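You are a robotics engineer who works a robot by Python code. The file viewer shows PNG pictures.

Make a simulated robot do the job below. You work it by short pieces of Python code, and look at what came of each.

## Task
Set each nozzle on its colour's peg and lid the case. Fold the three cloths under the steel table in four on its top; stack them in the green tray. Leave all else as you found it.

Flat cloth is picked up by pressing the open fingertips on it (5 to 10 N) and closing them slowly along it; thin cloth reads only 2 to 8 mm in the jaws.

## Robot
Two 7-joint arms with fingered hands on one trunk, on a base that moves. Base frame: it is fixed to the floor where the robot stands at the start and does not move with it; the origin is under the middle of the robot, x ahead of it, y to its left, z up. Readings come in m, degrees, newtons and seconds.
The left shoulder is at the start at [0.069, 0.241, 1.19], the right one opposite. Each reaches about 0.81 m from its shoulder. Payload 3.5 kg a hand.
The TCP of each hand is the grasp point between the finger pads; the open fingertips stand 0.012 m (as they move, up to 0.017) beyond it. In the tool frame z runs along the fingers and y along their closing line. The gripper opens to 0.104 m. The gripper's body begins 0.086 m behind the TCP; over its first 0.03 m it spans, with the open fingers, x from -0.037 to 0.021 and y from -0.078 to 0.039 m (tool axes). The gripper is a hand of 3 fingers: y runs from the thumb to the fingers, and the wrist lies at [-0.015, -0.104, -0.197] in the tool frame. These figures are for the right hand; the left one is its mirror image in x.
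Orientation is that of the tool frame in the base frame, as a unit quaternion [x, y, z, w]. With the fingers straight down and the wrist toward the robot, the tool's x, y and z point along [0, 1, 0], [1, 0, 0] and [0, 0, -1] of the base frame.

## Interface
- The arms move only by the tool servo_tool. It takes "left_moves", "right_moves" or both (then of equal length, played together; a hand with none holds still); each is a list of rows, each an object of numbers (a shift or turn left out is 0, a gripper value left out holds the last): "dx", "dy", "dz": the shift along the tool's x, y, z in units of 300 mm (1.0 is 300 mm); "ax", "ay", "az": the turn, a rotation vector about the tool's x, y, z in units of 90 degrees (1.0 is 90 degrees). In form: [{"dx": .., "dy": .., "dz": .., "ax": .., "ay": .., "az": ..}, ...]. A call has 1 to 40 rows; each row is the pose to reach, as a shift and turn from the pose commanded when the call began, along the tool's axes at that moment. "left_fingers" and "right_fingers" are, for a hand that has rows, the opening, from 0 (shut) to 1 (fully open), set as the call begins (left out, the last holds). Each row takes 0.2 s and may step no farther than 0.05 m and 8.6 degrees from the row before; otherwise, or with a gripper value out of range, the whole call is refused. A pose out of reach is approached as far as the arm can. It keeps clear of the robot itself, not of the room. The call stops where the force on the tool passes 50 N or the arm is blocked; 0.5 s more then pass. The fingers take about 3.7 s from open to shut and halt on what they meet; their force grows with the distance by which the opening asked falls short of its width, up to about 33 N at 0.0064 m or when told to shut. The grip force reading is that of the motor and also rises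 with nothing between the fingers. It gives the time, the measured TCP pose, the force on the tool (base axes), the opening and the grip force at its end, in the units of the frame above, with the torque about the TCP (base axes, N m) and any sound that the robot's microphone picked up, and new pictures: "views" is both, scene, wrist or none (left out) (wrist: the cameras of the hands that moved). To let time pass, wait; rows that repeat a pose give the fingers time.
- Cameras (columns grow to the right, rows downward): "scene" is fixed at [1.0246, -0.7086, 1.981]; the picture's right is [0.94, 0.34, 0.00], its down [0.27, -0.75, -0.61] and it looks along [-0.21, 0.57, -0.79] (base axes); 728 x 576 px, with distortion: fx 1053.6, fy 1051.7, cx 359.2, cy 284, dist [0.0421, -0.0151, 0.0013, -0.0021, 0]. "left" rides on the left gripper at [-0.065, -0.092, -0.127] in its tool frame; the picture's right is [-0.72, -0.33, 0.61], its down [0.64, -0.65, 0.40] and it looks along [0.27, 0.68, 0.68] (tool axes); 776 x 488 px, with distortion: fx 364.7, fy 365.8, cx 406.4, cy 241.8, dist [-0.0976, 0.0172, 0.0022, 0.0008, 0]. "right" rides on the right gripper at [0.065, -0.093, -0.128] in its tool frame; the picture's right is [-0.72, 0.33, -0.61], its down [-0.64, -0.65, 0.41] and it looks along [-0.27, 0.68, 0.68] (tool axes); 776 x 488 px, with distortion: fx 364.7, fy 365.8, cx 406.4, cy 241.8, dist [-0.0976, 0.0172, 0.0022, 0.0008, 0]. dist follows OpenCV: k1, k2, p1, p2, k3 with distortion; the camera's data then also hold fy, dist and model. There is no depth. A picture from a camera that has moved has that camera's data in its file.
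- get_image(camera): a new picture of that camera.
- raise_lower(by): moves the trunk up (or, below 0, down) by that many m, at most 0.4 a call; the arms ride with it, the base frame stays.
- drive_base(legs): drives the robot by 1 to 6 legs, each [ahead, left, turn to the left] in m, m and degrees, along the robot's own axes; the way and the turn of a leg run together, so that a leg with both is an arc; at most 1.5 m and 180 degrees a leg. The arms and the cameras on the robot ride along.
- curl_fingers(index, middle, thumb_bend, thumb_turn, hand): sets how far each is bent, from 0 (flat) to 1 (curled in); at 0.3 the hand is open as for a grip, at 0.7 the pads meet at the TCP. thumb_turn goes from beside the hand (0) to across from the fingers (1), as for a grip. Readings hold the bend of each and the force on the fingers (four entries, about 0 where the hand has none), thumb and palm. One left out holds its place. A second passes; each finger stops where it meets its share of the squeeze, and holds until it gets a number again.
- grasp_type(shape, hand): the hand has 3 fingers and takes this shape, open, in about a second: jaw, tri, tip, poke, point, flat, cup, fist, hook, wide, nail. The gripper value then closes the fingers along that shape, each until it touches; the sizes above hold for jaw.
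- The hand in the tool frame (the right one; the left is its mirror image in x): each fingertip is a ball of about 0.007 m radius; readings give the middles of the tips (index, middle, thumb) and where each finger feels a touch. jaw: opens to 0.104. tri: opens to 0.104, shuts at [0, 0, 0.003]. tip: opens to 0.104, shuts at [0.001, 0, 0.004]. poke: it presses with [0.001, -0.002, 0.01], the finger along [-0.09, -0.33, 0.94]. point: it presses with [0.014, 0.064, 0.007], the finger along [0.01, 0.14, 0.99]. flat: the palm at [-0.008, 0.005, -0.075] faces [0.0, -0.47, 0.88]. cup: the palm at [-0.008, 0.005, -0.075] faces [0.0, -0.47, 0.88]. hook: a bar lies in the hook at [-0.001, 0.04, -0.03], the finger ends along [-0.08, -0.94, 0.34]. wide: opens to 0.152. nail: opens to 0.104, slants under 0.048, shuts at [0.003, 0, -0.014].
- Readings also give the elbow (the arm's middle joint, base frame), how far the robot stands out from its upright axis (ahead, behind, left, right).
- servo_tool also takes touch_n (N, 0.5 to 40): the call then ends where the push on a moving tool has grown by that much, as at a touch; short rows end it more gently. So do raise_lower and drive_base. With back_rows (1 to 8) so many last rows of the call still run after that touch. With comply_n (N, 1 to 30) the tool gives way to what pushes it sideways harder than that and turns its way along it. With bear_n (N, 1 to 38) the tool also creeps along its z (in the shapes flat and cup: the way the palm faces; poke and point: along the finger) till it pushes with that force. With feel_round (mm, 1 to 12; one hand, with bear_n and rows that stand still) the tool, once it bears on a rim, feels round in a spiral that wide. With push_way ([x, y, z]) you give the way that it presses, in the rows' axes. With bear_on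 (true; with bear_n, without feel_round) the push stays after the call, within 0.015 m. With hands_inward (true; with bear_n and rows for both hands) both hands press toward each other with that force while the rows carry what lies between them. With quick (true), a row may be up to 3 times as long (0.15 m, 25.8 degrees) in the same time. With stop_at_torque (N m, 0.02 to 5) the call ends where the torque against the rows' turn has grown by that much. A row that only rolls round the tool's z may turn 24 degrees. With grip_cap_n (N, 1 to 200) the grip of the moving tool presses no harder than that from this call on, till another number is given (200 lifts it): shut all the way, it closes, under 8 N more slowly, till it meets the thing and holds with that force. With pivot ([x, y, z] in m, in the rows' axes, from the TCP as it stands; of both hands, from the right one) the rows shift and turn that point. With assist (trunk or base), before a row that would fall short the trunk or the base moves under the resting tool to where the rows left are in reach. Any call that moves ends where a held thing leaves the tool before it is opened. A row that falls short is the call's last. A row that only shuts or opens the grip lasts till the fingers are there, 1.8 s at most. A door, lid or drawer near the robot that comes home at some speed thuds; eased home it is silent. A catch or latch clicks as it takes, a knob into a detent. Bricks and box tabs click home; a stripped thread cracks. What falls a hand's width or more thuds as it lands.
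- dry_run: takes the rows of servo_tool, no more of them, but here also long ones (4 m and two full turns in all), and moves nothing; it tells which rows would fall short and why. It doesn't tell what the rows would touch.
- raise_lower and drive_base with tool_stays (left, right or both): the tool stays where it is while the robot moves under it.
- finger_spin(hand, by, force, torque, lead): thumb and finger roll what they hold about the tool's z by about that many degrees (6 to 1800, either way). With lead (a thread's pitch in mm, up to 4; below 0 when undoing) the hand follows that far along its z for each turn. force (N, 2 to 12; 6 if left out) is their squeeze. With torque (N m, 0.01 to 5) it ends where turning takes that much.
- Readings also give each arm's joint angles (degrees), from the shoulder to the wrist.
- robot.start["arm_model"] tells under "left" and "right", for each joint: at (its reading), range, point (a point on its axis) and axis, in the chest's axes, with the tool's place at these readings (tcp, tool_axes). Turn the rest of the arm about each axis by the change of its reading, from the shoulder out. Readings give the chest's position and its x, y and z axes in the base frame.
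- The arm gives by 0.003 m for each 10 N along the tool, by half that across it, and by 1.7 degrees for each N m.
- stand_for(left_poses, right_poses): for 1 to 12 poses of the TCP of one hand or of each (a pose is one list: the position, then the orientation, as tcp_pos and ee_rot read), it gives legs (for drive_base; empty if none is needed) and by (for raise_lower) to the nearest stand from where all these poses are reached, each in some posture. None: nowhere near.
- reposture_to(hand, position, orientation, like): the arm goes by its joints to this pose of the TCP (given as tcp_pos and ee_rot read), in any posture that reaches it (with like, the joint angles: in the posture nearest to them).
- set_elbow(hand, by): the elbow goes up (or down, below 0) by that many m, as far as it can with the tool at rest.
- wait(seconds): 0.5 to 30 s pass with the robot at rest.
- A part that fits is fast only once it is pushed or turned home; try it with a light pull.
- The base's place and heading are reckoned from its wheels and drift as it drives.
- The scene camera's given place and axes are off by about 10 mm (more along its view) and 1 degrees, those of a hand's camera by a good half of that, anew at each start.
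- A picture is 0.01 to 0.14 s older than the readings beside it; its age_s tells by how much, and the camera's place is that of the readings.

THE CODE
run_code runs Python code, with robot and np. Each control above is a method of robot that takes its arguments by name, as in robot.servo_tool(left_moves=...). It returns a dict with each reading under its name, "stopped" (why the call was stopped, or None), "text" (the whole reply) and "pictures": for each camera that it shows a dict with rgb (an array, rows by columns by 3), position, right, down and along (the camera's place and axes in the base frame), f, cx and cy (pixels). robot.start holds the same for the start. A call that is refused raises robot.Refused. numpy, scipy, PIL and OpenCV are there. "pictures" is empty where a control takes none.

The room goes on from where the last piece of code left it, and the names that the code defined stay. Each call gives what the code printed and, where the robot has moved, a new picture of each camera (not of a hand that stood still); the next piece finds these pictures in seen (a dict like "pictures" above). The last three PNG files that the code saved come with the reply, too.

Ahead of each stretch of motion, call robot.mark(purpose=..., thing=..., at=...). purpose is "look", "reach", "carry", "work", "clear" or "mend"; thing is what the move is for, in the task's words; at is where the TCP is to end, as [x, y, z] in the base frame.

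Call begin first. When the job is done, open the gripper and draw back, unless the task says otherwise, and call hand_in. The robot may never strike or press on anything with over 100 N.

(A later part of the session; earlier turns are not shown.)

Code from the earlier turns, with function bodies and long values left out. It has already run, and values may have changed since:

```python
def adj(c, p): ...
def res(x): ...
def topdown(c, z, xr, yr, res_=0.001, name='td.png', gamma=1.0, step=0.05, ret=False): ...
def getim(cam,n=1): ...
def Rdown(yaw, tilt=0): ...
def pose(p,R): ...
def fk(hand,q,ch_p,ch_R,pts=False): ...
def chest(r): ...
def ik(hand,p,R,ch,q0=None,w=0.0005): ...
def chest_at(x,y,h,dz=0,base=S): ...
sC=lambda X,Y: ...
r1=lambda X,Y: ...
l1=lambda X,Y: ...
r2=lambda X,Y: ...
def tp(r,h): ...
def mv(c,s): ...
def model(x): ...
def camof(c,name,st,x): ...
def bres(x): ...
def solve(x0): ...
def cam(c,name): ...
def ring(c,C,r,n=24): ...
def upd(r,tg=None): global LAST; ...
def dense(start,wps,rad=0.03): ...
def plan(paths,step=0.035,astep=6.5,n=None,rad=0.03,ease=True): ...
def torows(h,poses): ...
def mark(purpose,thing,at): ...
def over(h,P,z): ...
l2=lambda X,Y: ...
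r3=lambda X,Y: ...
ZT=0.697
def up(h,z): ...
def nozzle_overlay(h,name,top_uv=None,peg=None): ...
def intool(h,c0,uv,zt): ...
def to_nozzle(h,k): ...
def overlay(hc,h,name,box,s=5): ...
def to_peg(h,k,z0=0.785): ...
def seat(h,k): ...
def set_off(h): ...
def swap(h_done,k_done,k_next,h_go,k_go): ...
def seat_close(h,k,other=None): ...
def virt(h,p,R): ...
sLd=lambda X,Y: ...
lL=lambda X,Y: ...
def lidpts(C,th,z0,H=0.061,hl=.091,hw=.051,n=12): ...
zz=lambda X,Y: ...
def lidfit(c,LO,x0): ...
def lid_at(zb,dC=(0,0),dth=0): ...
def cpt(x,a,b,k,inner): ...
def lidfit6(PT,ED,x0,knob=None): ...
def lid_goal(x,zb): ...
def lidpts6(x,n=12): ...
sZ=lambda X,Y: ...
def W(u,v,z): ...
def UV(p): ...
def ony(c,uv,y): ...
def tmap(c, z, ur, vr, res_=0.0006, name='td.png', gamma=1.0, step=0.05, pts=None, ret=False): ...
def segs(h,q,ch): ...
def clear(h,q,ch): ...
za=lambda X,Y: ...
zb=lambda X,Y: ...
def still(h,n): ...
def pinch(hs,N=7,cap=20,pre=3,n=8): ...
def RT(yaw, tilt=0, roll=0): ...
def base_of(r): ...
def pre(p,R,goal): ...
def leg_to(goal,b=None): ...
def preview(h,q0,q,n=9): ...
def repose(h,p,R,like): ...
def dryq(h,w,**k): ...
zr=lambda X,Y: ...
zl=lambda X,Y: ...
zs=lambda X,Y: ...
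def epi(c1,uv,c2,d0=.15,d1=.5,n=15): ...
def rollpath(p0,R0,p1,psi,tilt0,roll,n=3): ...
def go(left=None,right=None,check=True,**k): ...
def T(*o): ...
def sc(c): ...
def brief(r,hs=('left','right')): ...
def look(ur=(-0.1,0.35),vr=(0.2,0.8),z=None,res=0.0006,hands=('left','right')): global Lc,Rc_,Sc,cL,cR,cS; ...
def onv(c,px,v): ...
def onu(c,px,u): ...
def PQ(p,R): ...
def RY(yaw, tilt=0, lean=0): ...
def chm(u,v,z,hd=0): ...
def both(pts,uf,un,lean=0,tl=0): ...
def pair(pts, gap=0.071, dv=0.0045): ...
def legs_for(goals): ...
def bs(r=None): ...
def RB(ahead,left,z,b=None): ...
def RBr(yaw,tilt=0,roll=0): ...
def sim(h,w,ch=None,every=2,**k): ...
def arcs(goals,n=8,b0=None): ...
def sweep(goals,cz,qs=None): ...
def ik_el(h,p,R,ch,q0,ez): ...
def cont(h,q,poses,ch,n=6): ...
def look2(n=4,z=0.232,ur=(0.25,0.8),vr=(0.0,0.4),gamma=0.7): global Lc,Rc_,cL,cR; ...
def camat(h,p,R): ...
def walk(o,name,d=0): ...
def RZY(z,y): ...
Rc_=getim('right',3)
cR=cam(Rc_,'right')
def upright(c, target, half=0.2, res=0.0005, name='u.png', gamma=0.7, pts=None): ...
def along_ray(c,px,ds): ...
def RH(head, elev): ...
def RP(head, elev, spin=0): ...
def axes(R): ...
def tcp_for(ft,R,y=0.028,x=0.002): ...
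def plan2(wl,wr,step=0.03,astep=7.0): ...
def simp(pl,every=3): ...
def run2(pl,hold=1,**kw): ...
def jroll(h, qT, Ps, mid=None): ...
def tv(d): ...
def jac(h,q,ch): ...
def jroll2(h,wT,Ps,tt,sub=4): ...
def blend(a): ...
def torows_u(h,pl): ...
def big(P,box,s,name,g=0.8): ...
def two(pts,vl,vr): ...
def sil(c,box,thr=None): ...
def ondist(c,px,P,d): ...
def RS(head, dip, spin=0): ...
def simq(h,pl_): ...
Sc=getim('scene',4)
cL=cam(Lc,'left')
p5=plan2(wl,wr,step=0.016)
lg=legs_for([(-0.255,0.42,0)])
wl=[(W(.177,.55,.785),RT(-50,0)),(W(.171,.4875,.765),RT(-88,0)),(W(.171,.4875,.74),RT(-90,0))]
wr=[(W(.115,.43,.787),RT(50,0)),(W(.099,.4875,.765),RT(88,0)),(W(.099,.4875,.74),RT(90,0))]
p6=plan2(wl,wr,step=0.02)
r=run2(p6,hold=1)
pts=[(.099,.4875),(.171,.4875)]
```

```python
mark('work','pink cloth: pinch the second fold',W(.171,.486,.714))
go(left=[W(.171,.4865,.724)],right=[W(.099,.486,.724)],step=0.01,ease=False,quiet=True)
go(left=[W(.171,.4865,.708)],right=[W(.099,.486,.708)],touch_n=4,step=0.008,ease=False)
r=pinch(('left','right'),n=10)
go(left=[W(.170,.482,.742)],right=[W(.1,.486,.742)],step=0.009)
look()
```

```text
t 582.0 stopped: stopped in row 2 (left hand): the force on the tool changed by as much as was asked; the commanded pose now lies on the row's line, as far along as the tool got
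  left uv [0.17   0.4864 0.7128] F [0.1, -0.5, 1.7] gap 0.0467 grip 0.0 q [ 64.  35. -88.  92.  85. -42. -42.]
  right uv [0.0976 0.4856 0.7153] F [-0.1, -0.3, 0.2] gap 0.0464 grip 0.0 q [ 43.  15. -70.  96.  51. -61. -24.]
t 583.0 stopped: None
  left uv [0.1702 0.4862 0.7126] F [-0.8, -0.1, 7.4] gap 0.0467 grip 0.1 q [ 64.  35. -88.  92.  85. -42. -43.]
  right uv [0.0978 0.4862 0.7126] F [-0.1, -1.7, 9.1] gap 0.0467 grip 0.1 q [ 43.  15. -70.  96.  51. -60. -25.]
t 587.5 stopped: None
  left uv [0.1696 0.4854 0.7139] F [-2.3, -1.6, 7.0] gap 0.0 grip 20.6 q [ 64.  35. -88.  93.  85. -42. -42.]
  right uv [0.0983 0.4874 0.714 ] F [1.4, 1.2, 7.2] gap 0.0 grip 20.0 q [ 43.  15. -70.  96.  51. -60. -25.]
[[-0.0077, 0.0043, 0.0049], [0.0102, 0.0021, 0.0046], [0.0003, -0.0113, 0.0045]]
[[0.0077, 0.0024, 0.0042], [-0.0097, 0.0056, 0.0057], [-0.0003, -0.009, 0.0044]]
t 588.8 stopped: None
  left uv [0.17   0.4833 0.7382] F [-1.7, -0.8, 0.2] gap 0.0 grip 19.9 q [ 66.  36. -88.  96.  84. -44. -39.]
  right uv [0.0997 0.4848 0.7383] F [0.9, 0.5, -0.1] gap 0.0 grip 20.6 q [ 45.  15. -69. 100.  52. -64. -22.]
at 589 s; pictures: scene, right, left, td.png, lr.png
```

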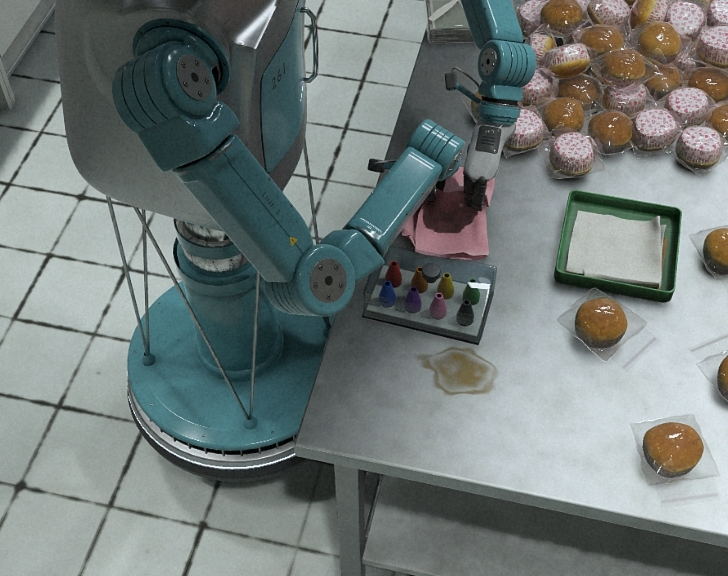

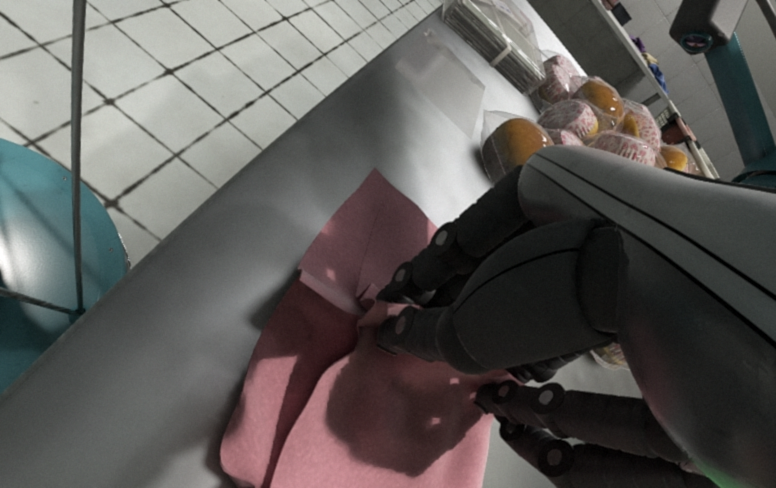

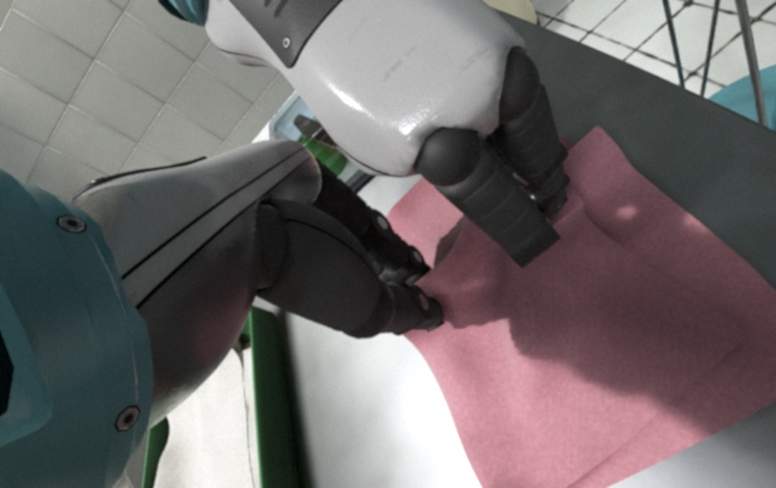

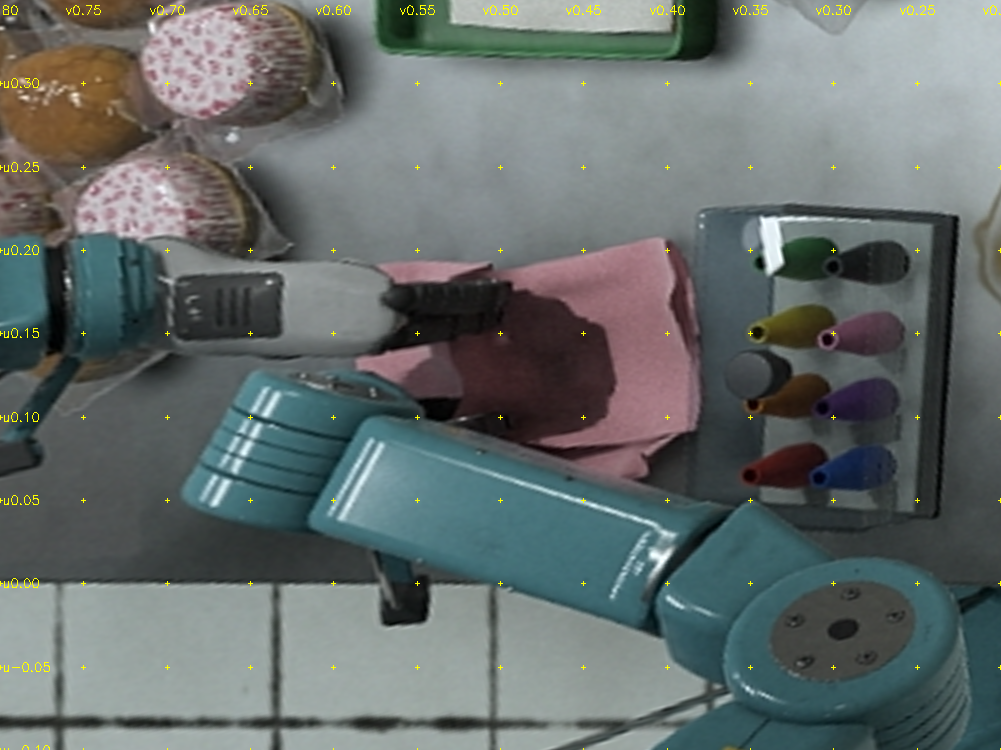

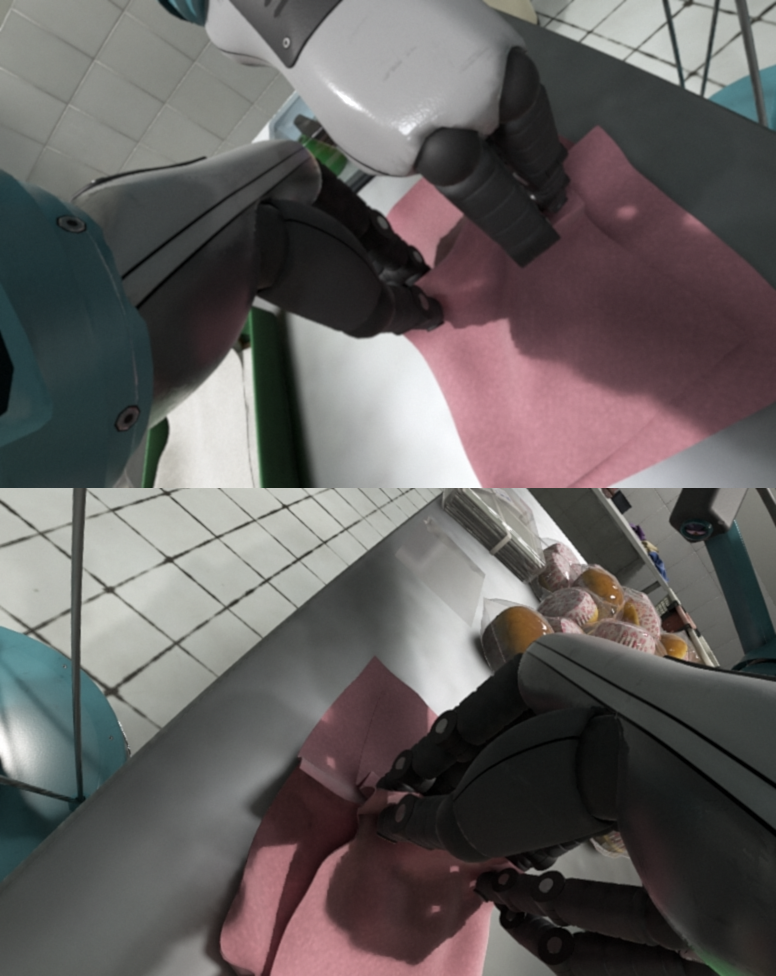

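```python
G=dict(gap=0.069,dv=0.003)
pp=pair([(.1,.478,.79,0,0),(.099,.452,.847,0,0),(.098,.415,.857,0,0)],**G)
p7=plan2(pp['left'],pp['right'],step=0.018)
mark('work','pink cloth: second fold',W(.098,.415,.857))
r=run2(p7,hold=2)
look()
big(Sc,(360,110,560,290),5,'c.png');big(Rc_,(150,220,550,488),3,'b.png')
```

```text
t 591.7 stopped: None
  left uv [0.1669 0.4118 0.8573] F [-0.9, -0.4, 0.3] gap 0.0 grip 19.3 q [ 79.  28. -84. 105.  82. -55. -18.]
  right uv [0.0981 0.4166 0.8531] F [1.1, 0.6, 0.3] gap 0.0 grip 19.6 q [ 52.  27. -59. 121.  64. -77. -15.]
at 593 s; pictures: scene, right, left, lr.png, c.png, b.png
```

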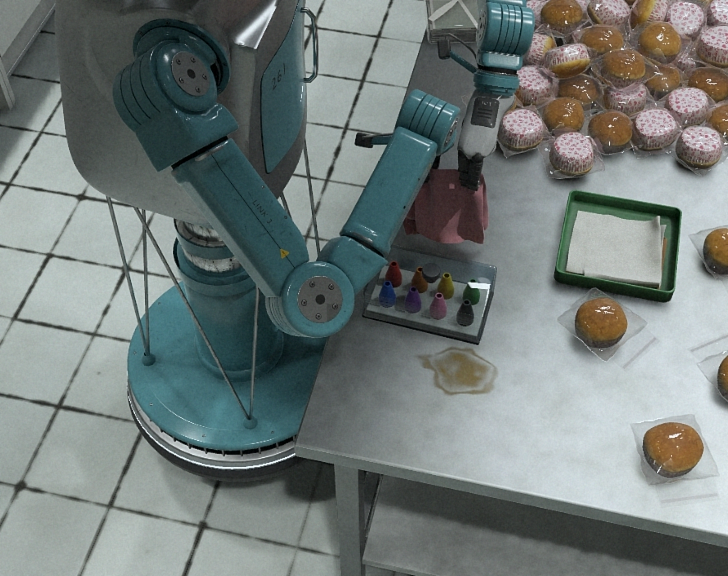

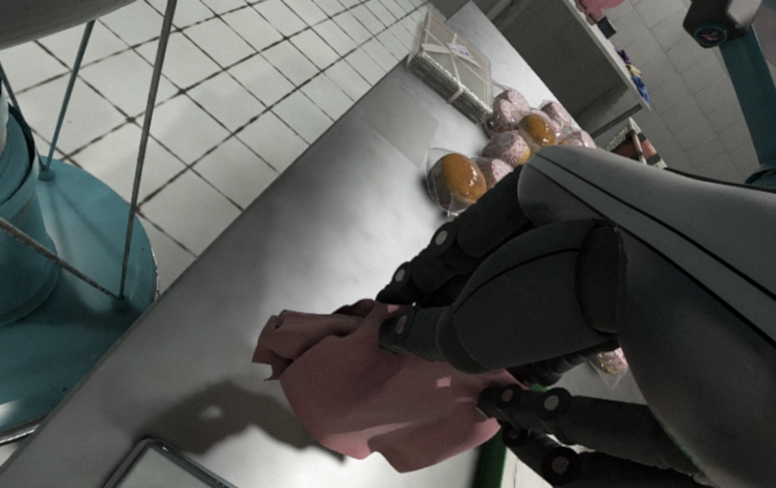

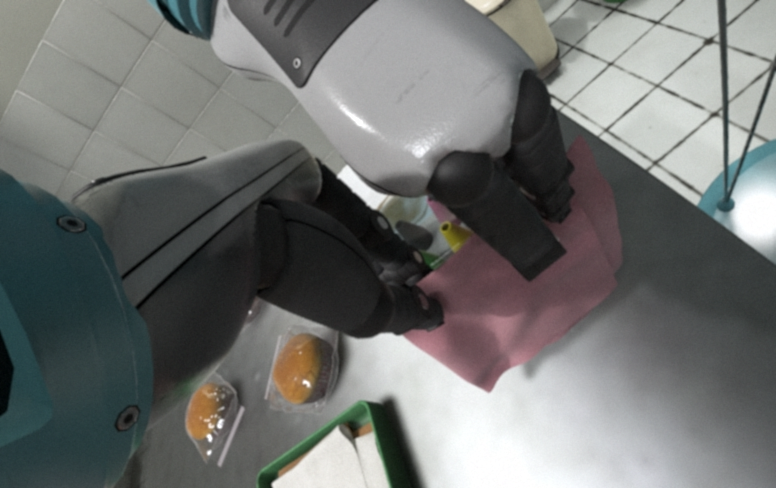

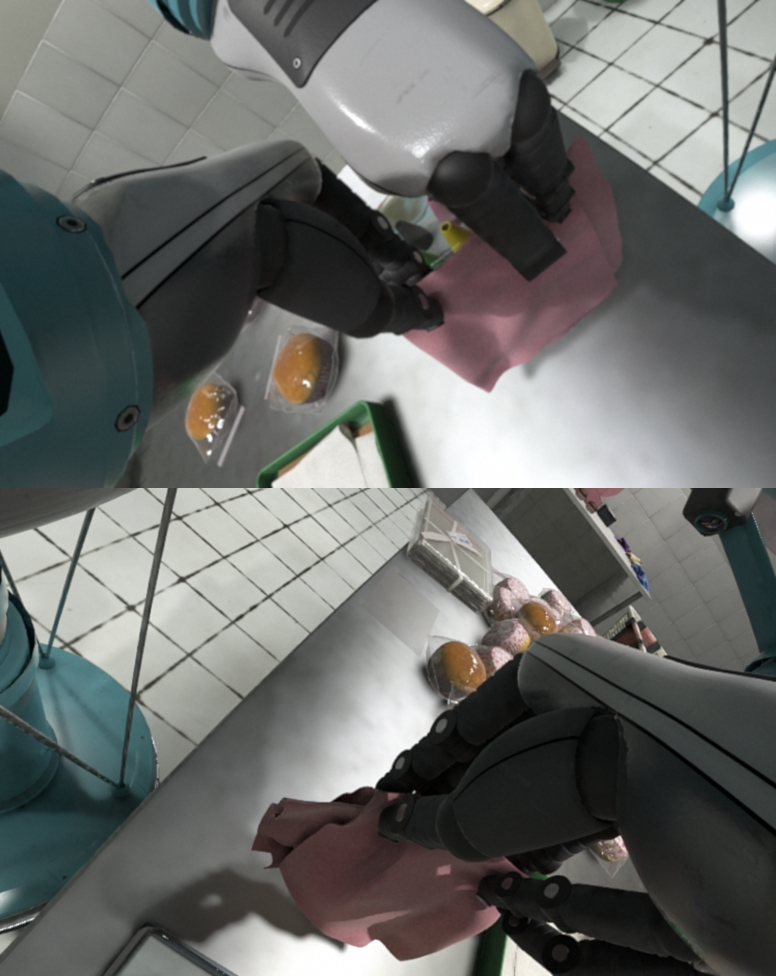

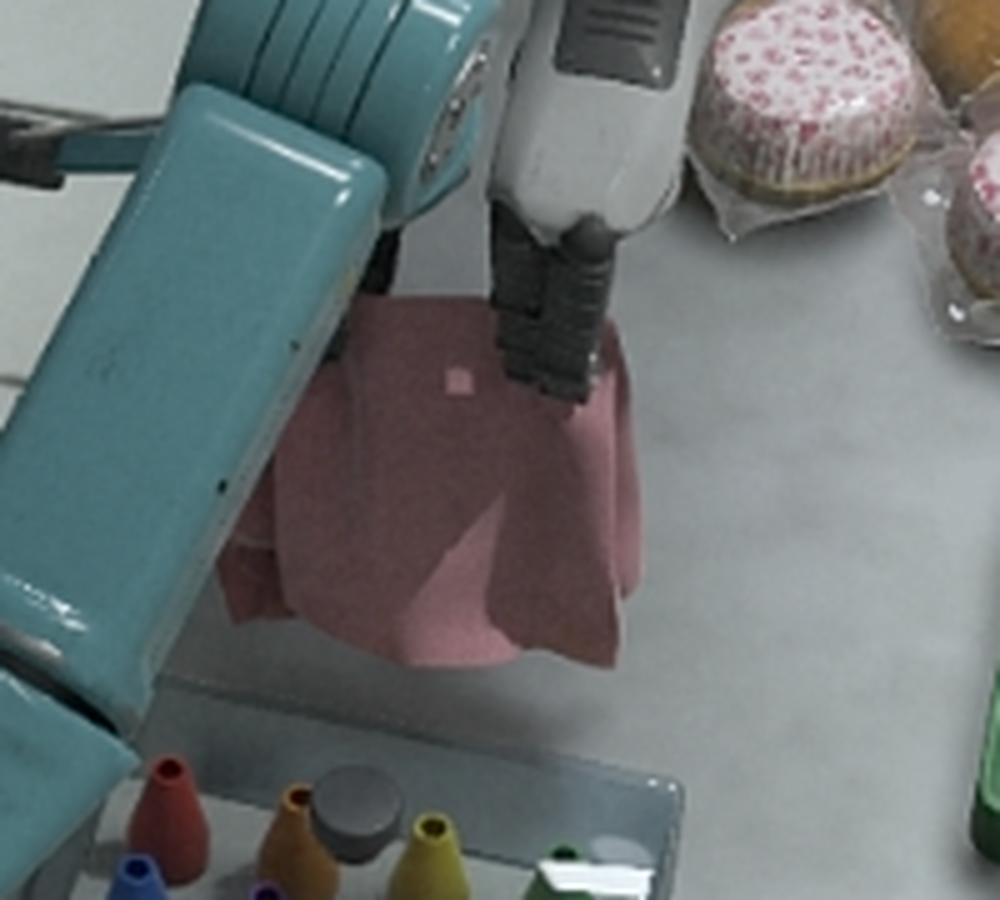

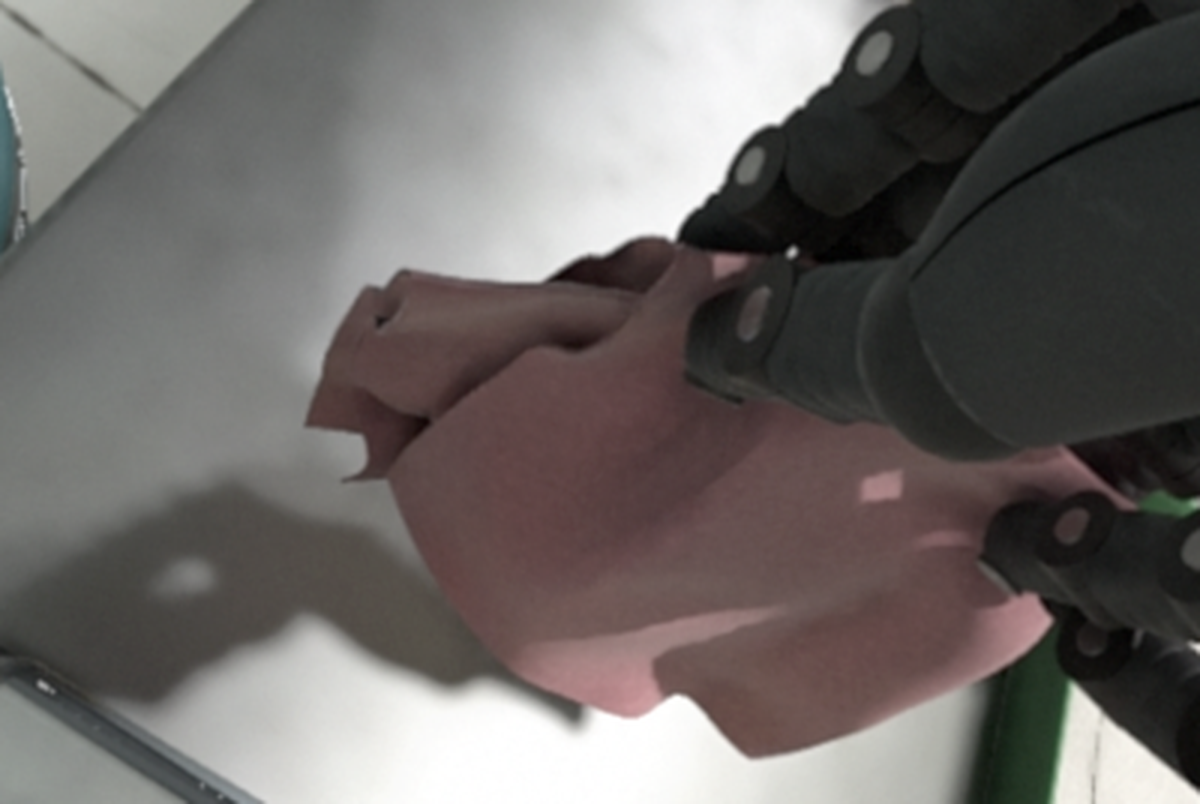

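```python
G=dict(gap=0.0685,dv=0.003)
pp=pair([(.097,.435,.838,0,0),(.095,.48,.822,0,0),(.093,.525,.795,0,3),(.091,.578,.728,0,8)],**G)
p8=plan2(pp['left'],pp['right'],step=0.017)
mark('work','pink cloth: lay it folded in four on the top',W(.091,.578,.728))
r=run2(p8,hold=2)
look()
big(Sc,(360,110,560,290),5,'c.png');big(Rc_,(100,220,550,488),2.6,'b.png')
```

```text
t 596.2 stopped: None
  left uv [0.1598 0.5749 0.7286] F [-0.9, -0.2, 0.7] gap 0.0 grip 20.1 q [ 57.  51. -80.  96. 105. -43. -68.]
  right uv [0.0918 0.5813 0.7284] F [0.1, -0.3, 0.1] gap 0.0 grip 20.3 q [ 55.  -5. -82.  79.  50. -63. -11.]
at 596 s; pictures: scene, right, left, lr.png, c.png, b.png
```

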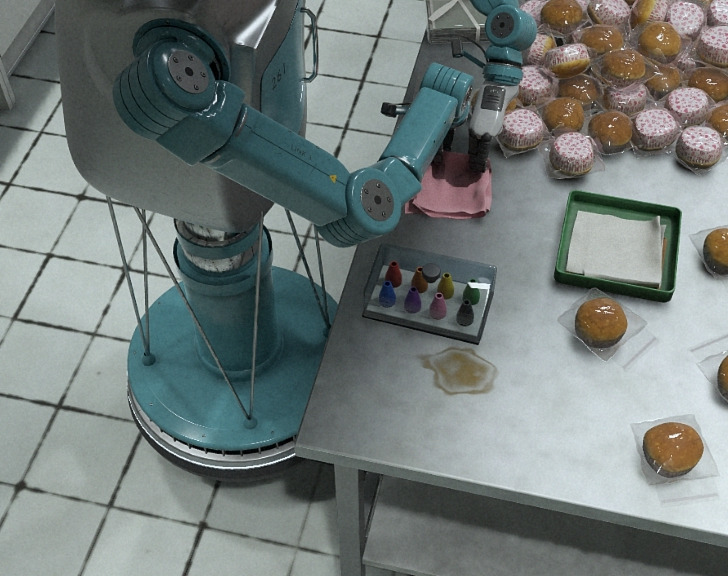

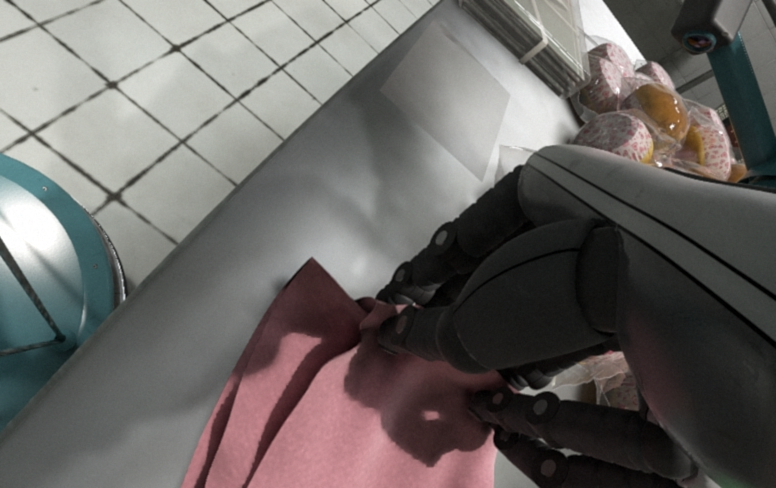

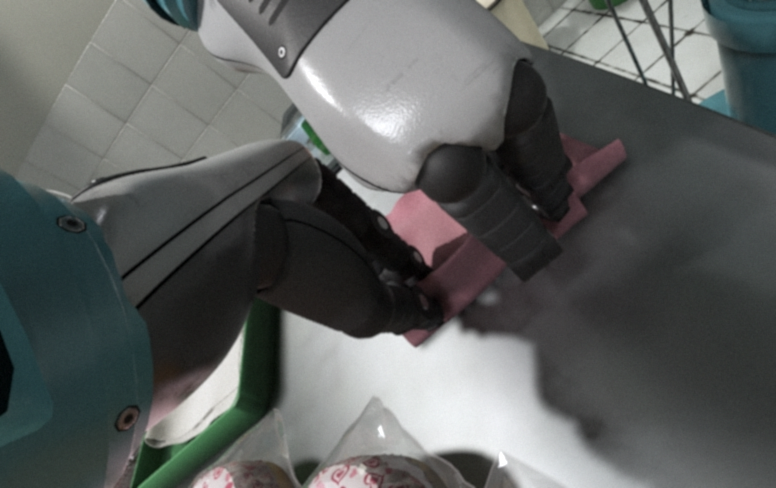

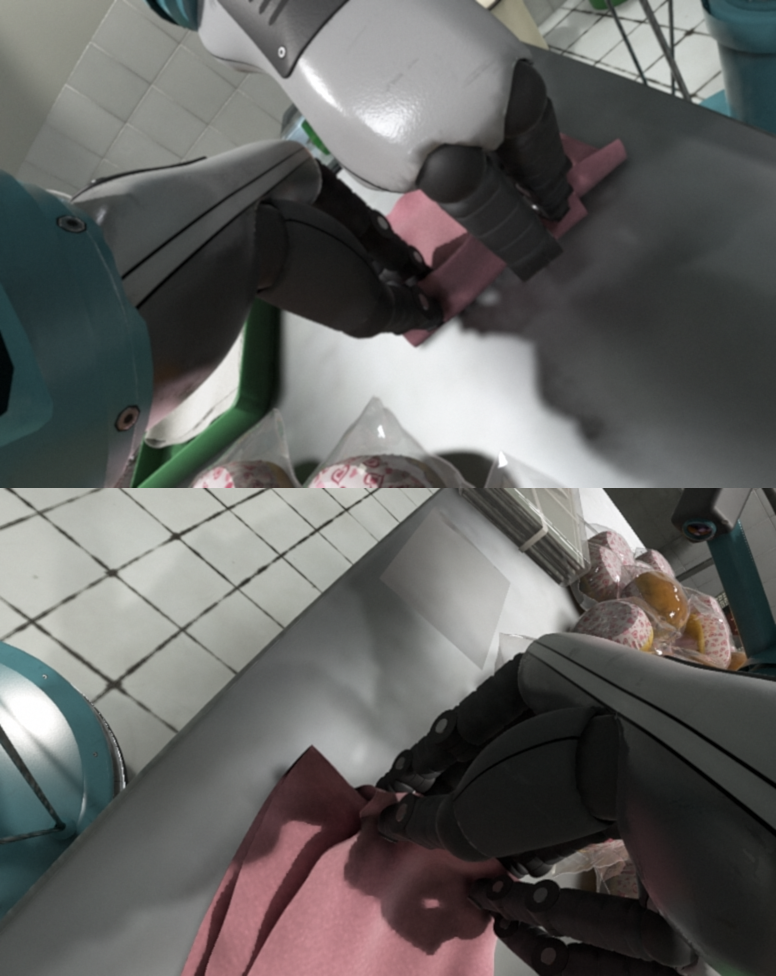

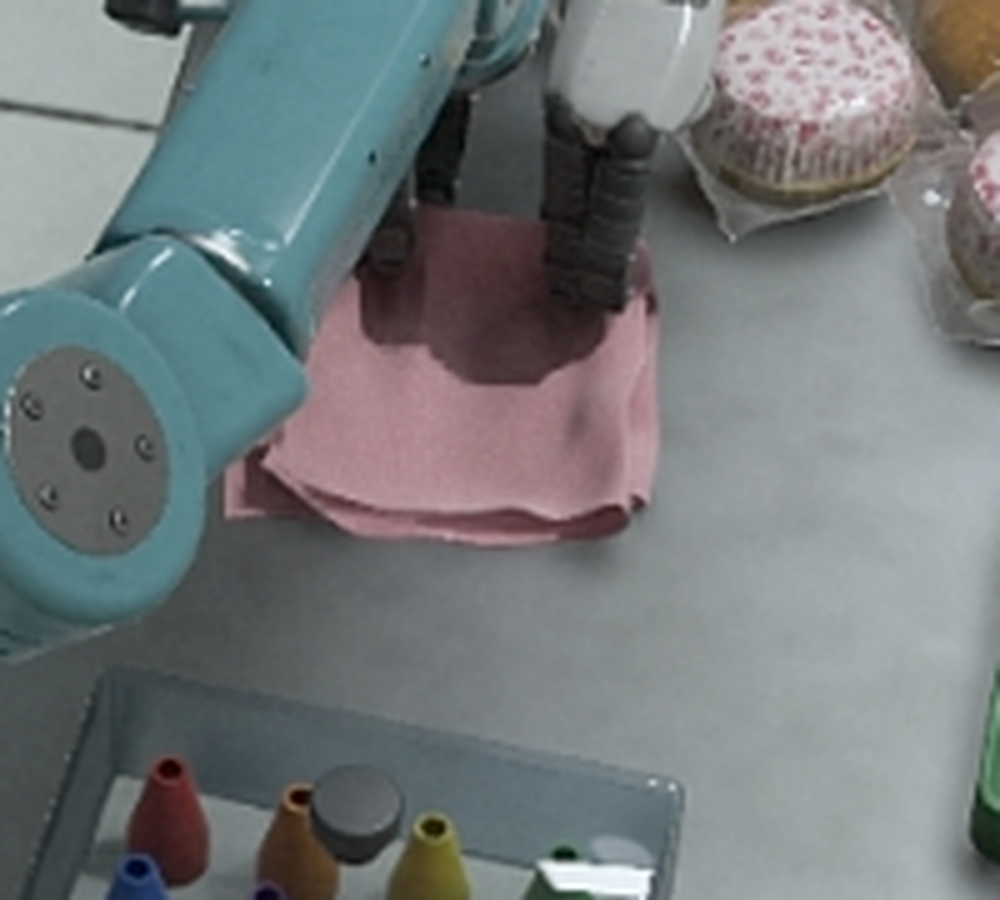

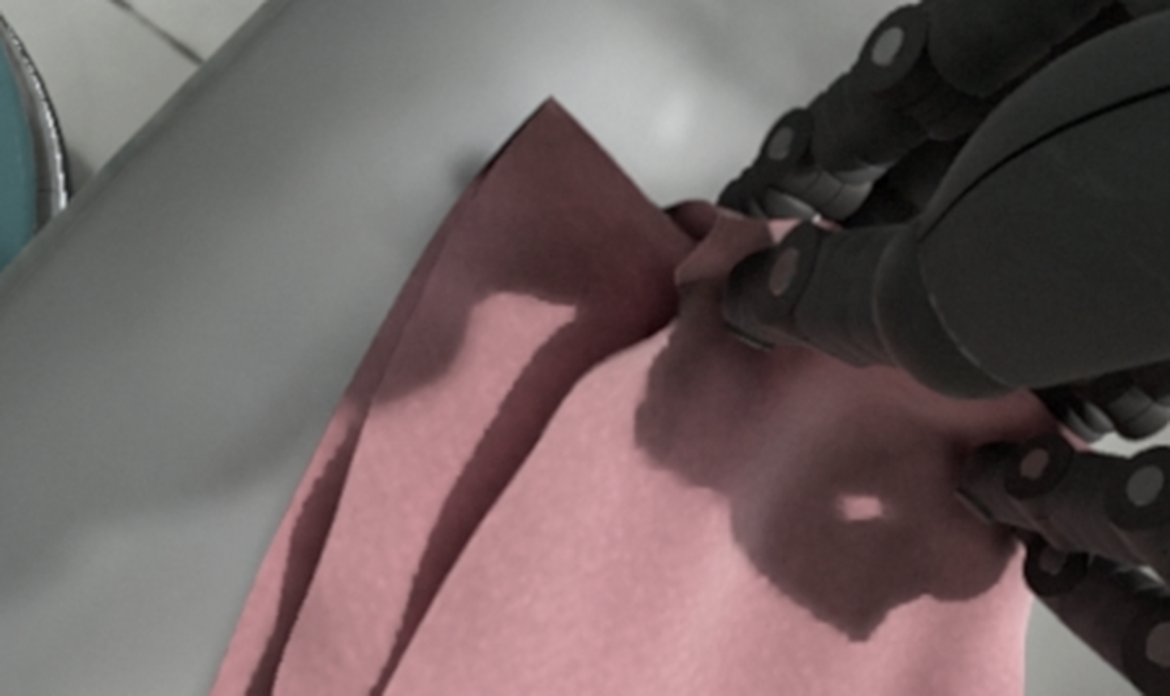

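```python
pp=pair([(0.092,.53,.795,0,4),(.12,.48,.868,4,0),(.22,.44,.878,12,0)],**G)
p9=plan2(pp['left'],pp['right'],step=0.024)
mark('carry','pink cloth: to the green tray',W(.379,.416,.752))
r=run2(p9,hold=0)
r=robot.raise_lower(by=1.045-r['chest position'][2],tool_stays='both');upd(r);brief(r);print(bs(),r['chest position'])
un=0.381;G=dict(gap=0.068,dv=0.003)
pp=pair([(0.31,.505,.888,17,0),(un,.574,.875,20,0),(un,.574,.834,20,0),(un,.50,.812,20,0),(un,.45,.786,20,-4)],**G)
pa=plan2(pp['left'],pp['right'],step=0.018);simp(pa,5)
r=run2(pa,hold=1)
look(ur=(0.25,0.6),vr=(0.28,0.68),z=0.715)
big(Sc,(520,150,720,330),5,'c.png')
```

```text
t 599.7 stopped: None
  left uv [0.2886 0.4366 0.8786] F [-1.0, -0.8, 0.4] gap 0.0 grip 20.5 q [ 84.  26. -82.  86.  87. -54. -38.]
  right uv [0.2207 0.4426 0.8778] F [1.2, 0.5, -0.1] gap 0.0 grip 20.0 q [ 69.  22. -67. 101.  67. -66. -24.]
t 602.4 stopped: None
  left uv [0.2885 0.4368 0.8791] F [-1.4, -0.5, 0.4] gap 0.0 grip 19.9 q [100.  30. -75. 101.  90. -65. -25.]
  right uv [0.2206 0.4424 0.8778] F [1.5, 0.2, -0.5] gap 0.0 grip 20.0 q [ 85.  21. -59. 114.  73. -80. -11.]
(-0.261, 0.42, -0.2) [0.4722, 0.3412, 1.0465]
l 0 [100  30 -74 100  90 -64 -26] [0.14 0.79 1.01] 0.0 (0.206, 'hand0')
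l 5 [100  31 -72  87  94 -66 -42] [0.14 0.79 1.02] 0.0 (0.213, 'hand0')
l 10 [100  30 -69  69  99 -69 -62] [0.14 0.79 1.02] 0.0 (0.209, 'hand0')
l 15 [ 96  29 -69  61  99 -66 -72] [0.14 0.78 1.  ] 0.0 (0.165, 'hand0')
l 20 [ 94  22 -71  59  95 -60 -67] [0.15 0.75 0.99] 0.0 (0.138, 'hand0')
l 25 [ 94  12 -76  54  90 -57 -61] [0.16 0.7  0.98] 0.0 (0.11, 'hand0')
r 0 [ 86  20 -59 112  73 -80 -12] [0.14 0.1  0.95] 0.0 (0.191, 'elbow0')
r 5 [ 90  10 -61  93  70 -76 -21] [0.16 0.15 0.97] 0.0 (0.209, 'elbow0')
r 10 [ 95  -4 -62  65  70 -69 -34] [0.16 0.23 0.99] 0.0 (0.209, 'hand0')
r 15 [ 93 -11 -64  52  68 -62 -42] [0.15 0.26 0.98] 0.0 (0.165, 'hand0')
r 20 [ 87   2 -64  67  68 -63 -41] [0.15 0.19 0.95] 0.0 (0.138, 'hand0')
r 25 [ 81  13 -61  75  73 -60 -48] [0.14 0.14 0.92] 0.0 (0.109, 'hand0')
sep [0.069, 0.069, 0.069, 0.068, 0.068, 0.068, 0.068, 0.068, 0.068, 0.068, 0.068, 0.068, 0.068, 0.068, 0.068, 0.068, 0.068, 0.068, 0.068, 0.068, 0.068, 0.068, 0.068, 0.068, 0.068, 0.068]
every row is in reach
t 608.3 stopped: None
  left uv [0.4487 0.4459 0.7866] F [-1.7, -0.6, 1.2] gap 0.0 grip 19.3 q [ 94.  12. -74.  54.  88. -58. -60.]
  right uv [0.3813 0.4518 0.7853] F [1.6, 1.0, 0.2] gap 0.0 grip 19.8 q [ 93.  17. -82.  75.  88. -47. -45.]
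at 608 s; pictures: scene, right, left, td.png, lr.png, c.png
```

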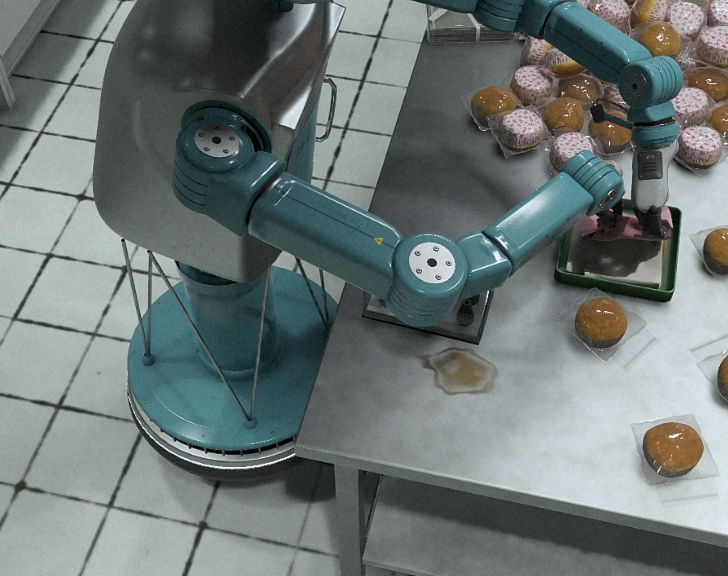

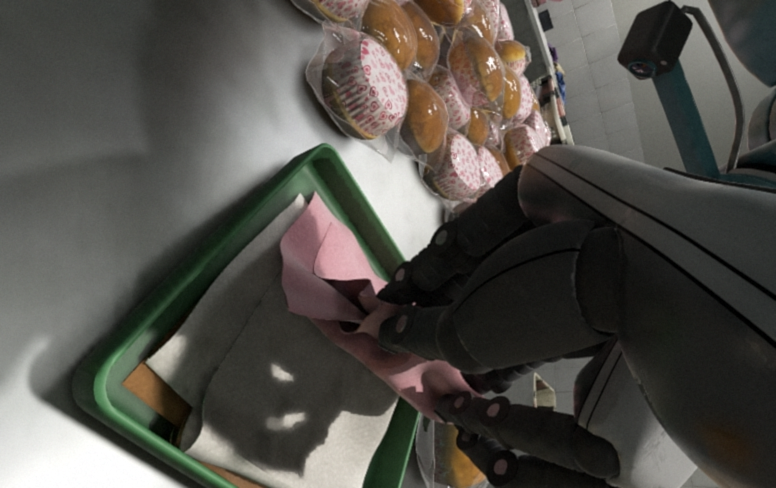

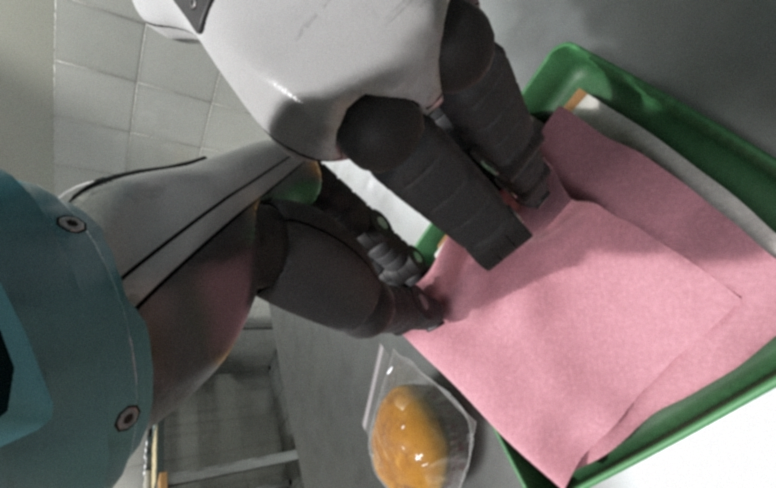

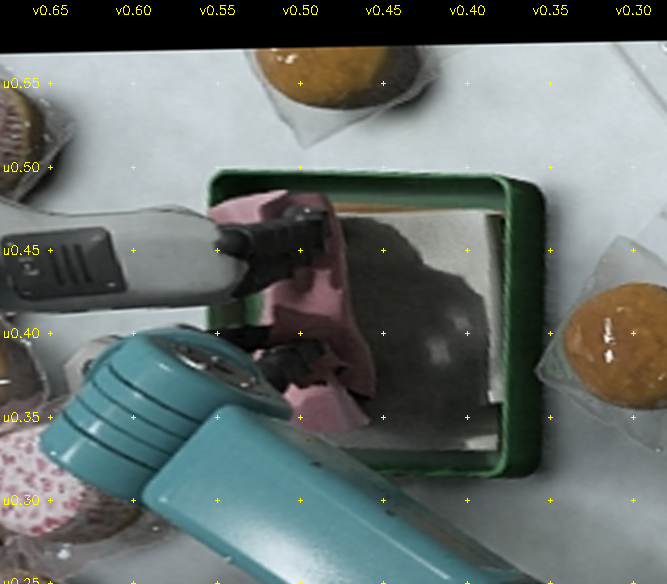

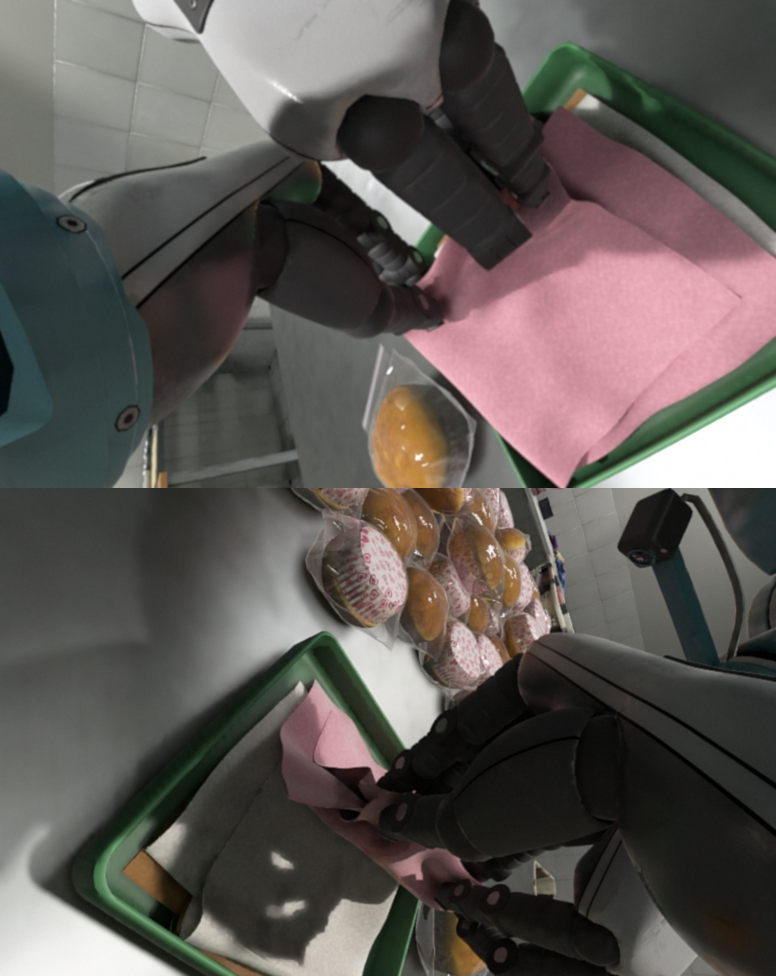

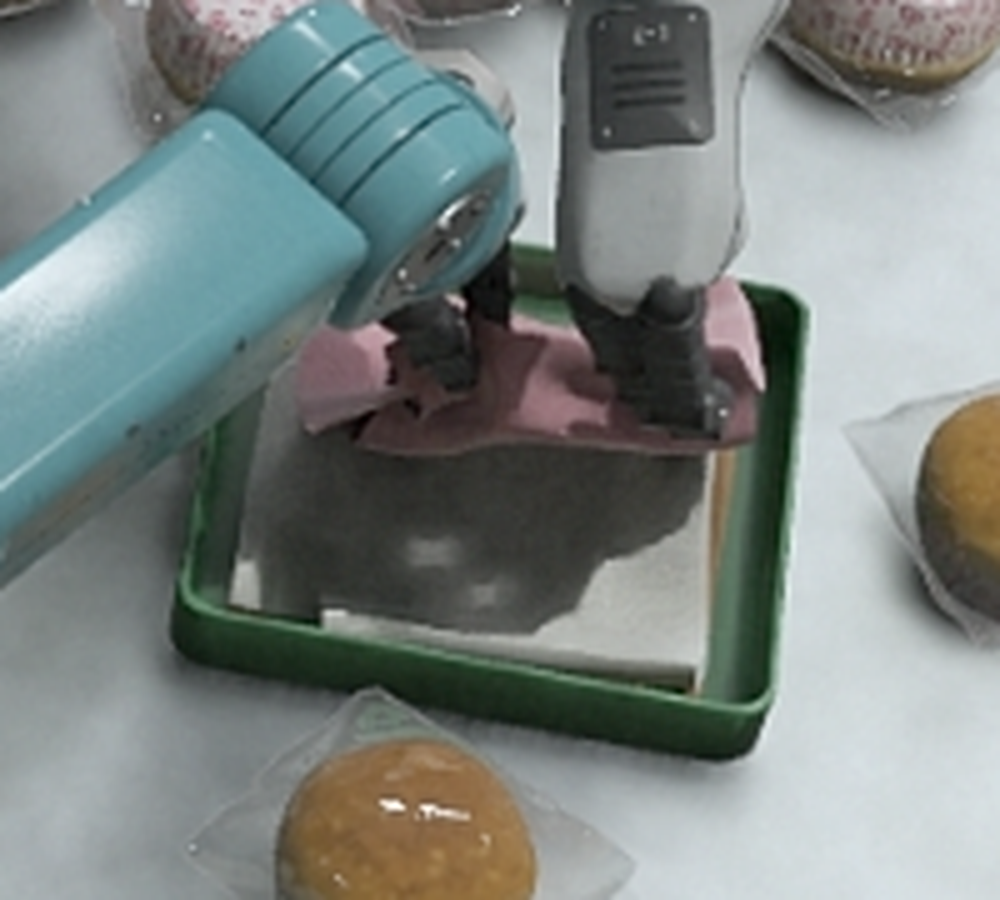

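```python
G=dict(gap=0.0675,dv=0.003)
pp=pair([(.378,.431,.767,20,-6),(.376,.417,.750,20,-8)],**G)
pa=plan2(pp['left'],pp['right'],step=0.011)
r=run2(pa,hold=1)
look(ur=(0.25,0.6),vr=(0.28,0.68),z=0.718)
tmap(cL,0.72,(0.30,0.52),(0.33,0.6),0.0004,'a.png')
big(Sc,(520,150,720,330),5,'c.png')
```

```text
t 610.1 stopped: None
  left uv [0.4434 0.4131 0.7501] F [-1.6, -0.4, 0.6] gap 0.0 grip 20.3 q [ 93.   5. -80.  48.  86. -54. -57.]
  right uv [0.3761 0.419  0.7494] F [1.8, 1.3, -0.1] gap 0.0 grip 20.3 q [ 86.  24. -79.  77.  92. -43. -55.]
at 610 s; pictures: scene, right, left, lr.png, a.png, c.png
```

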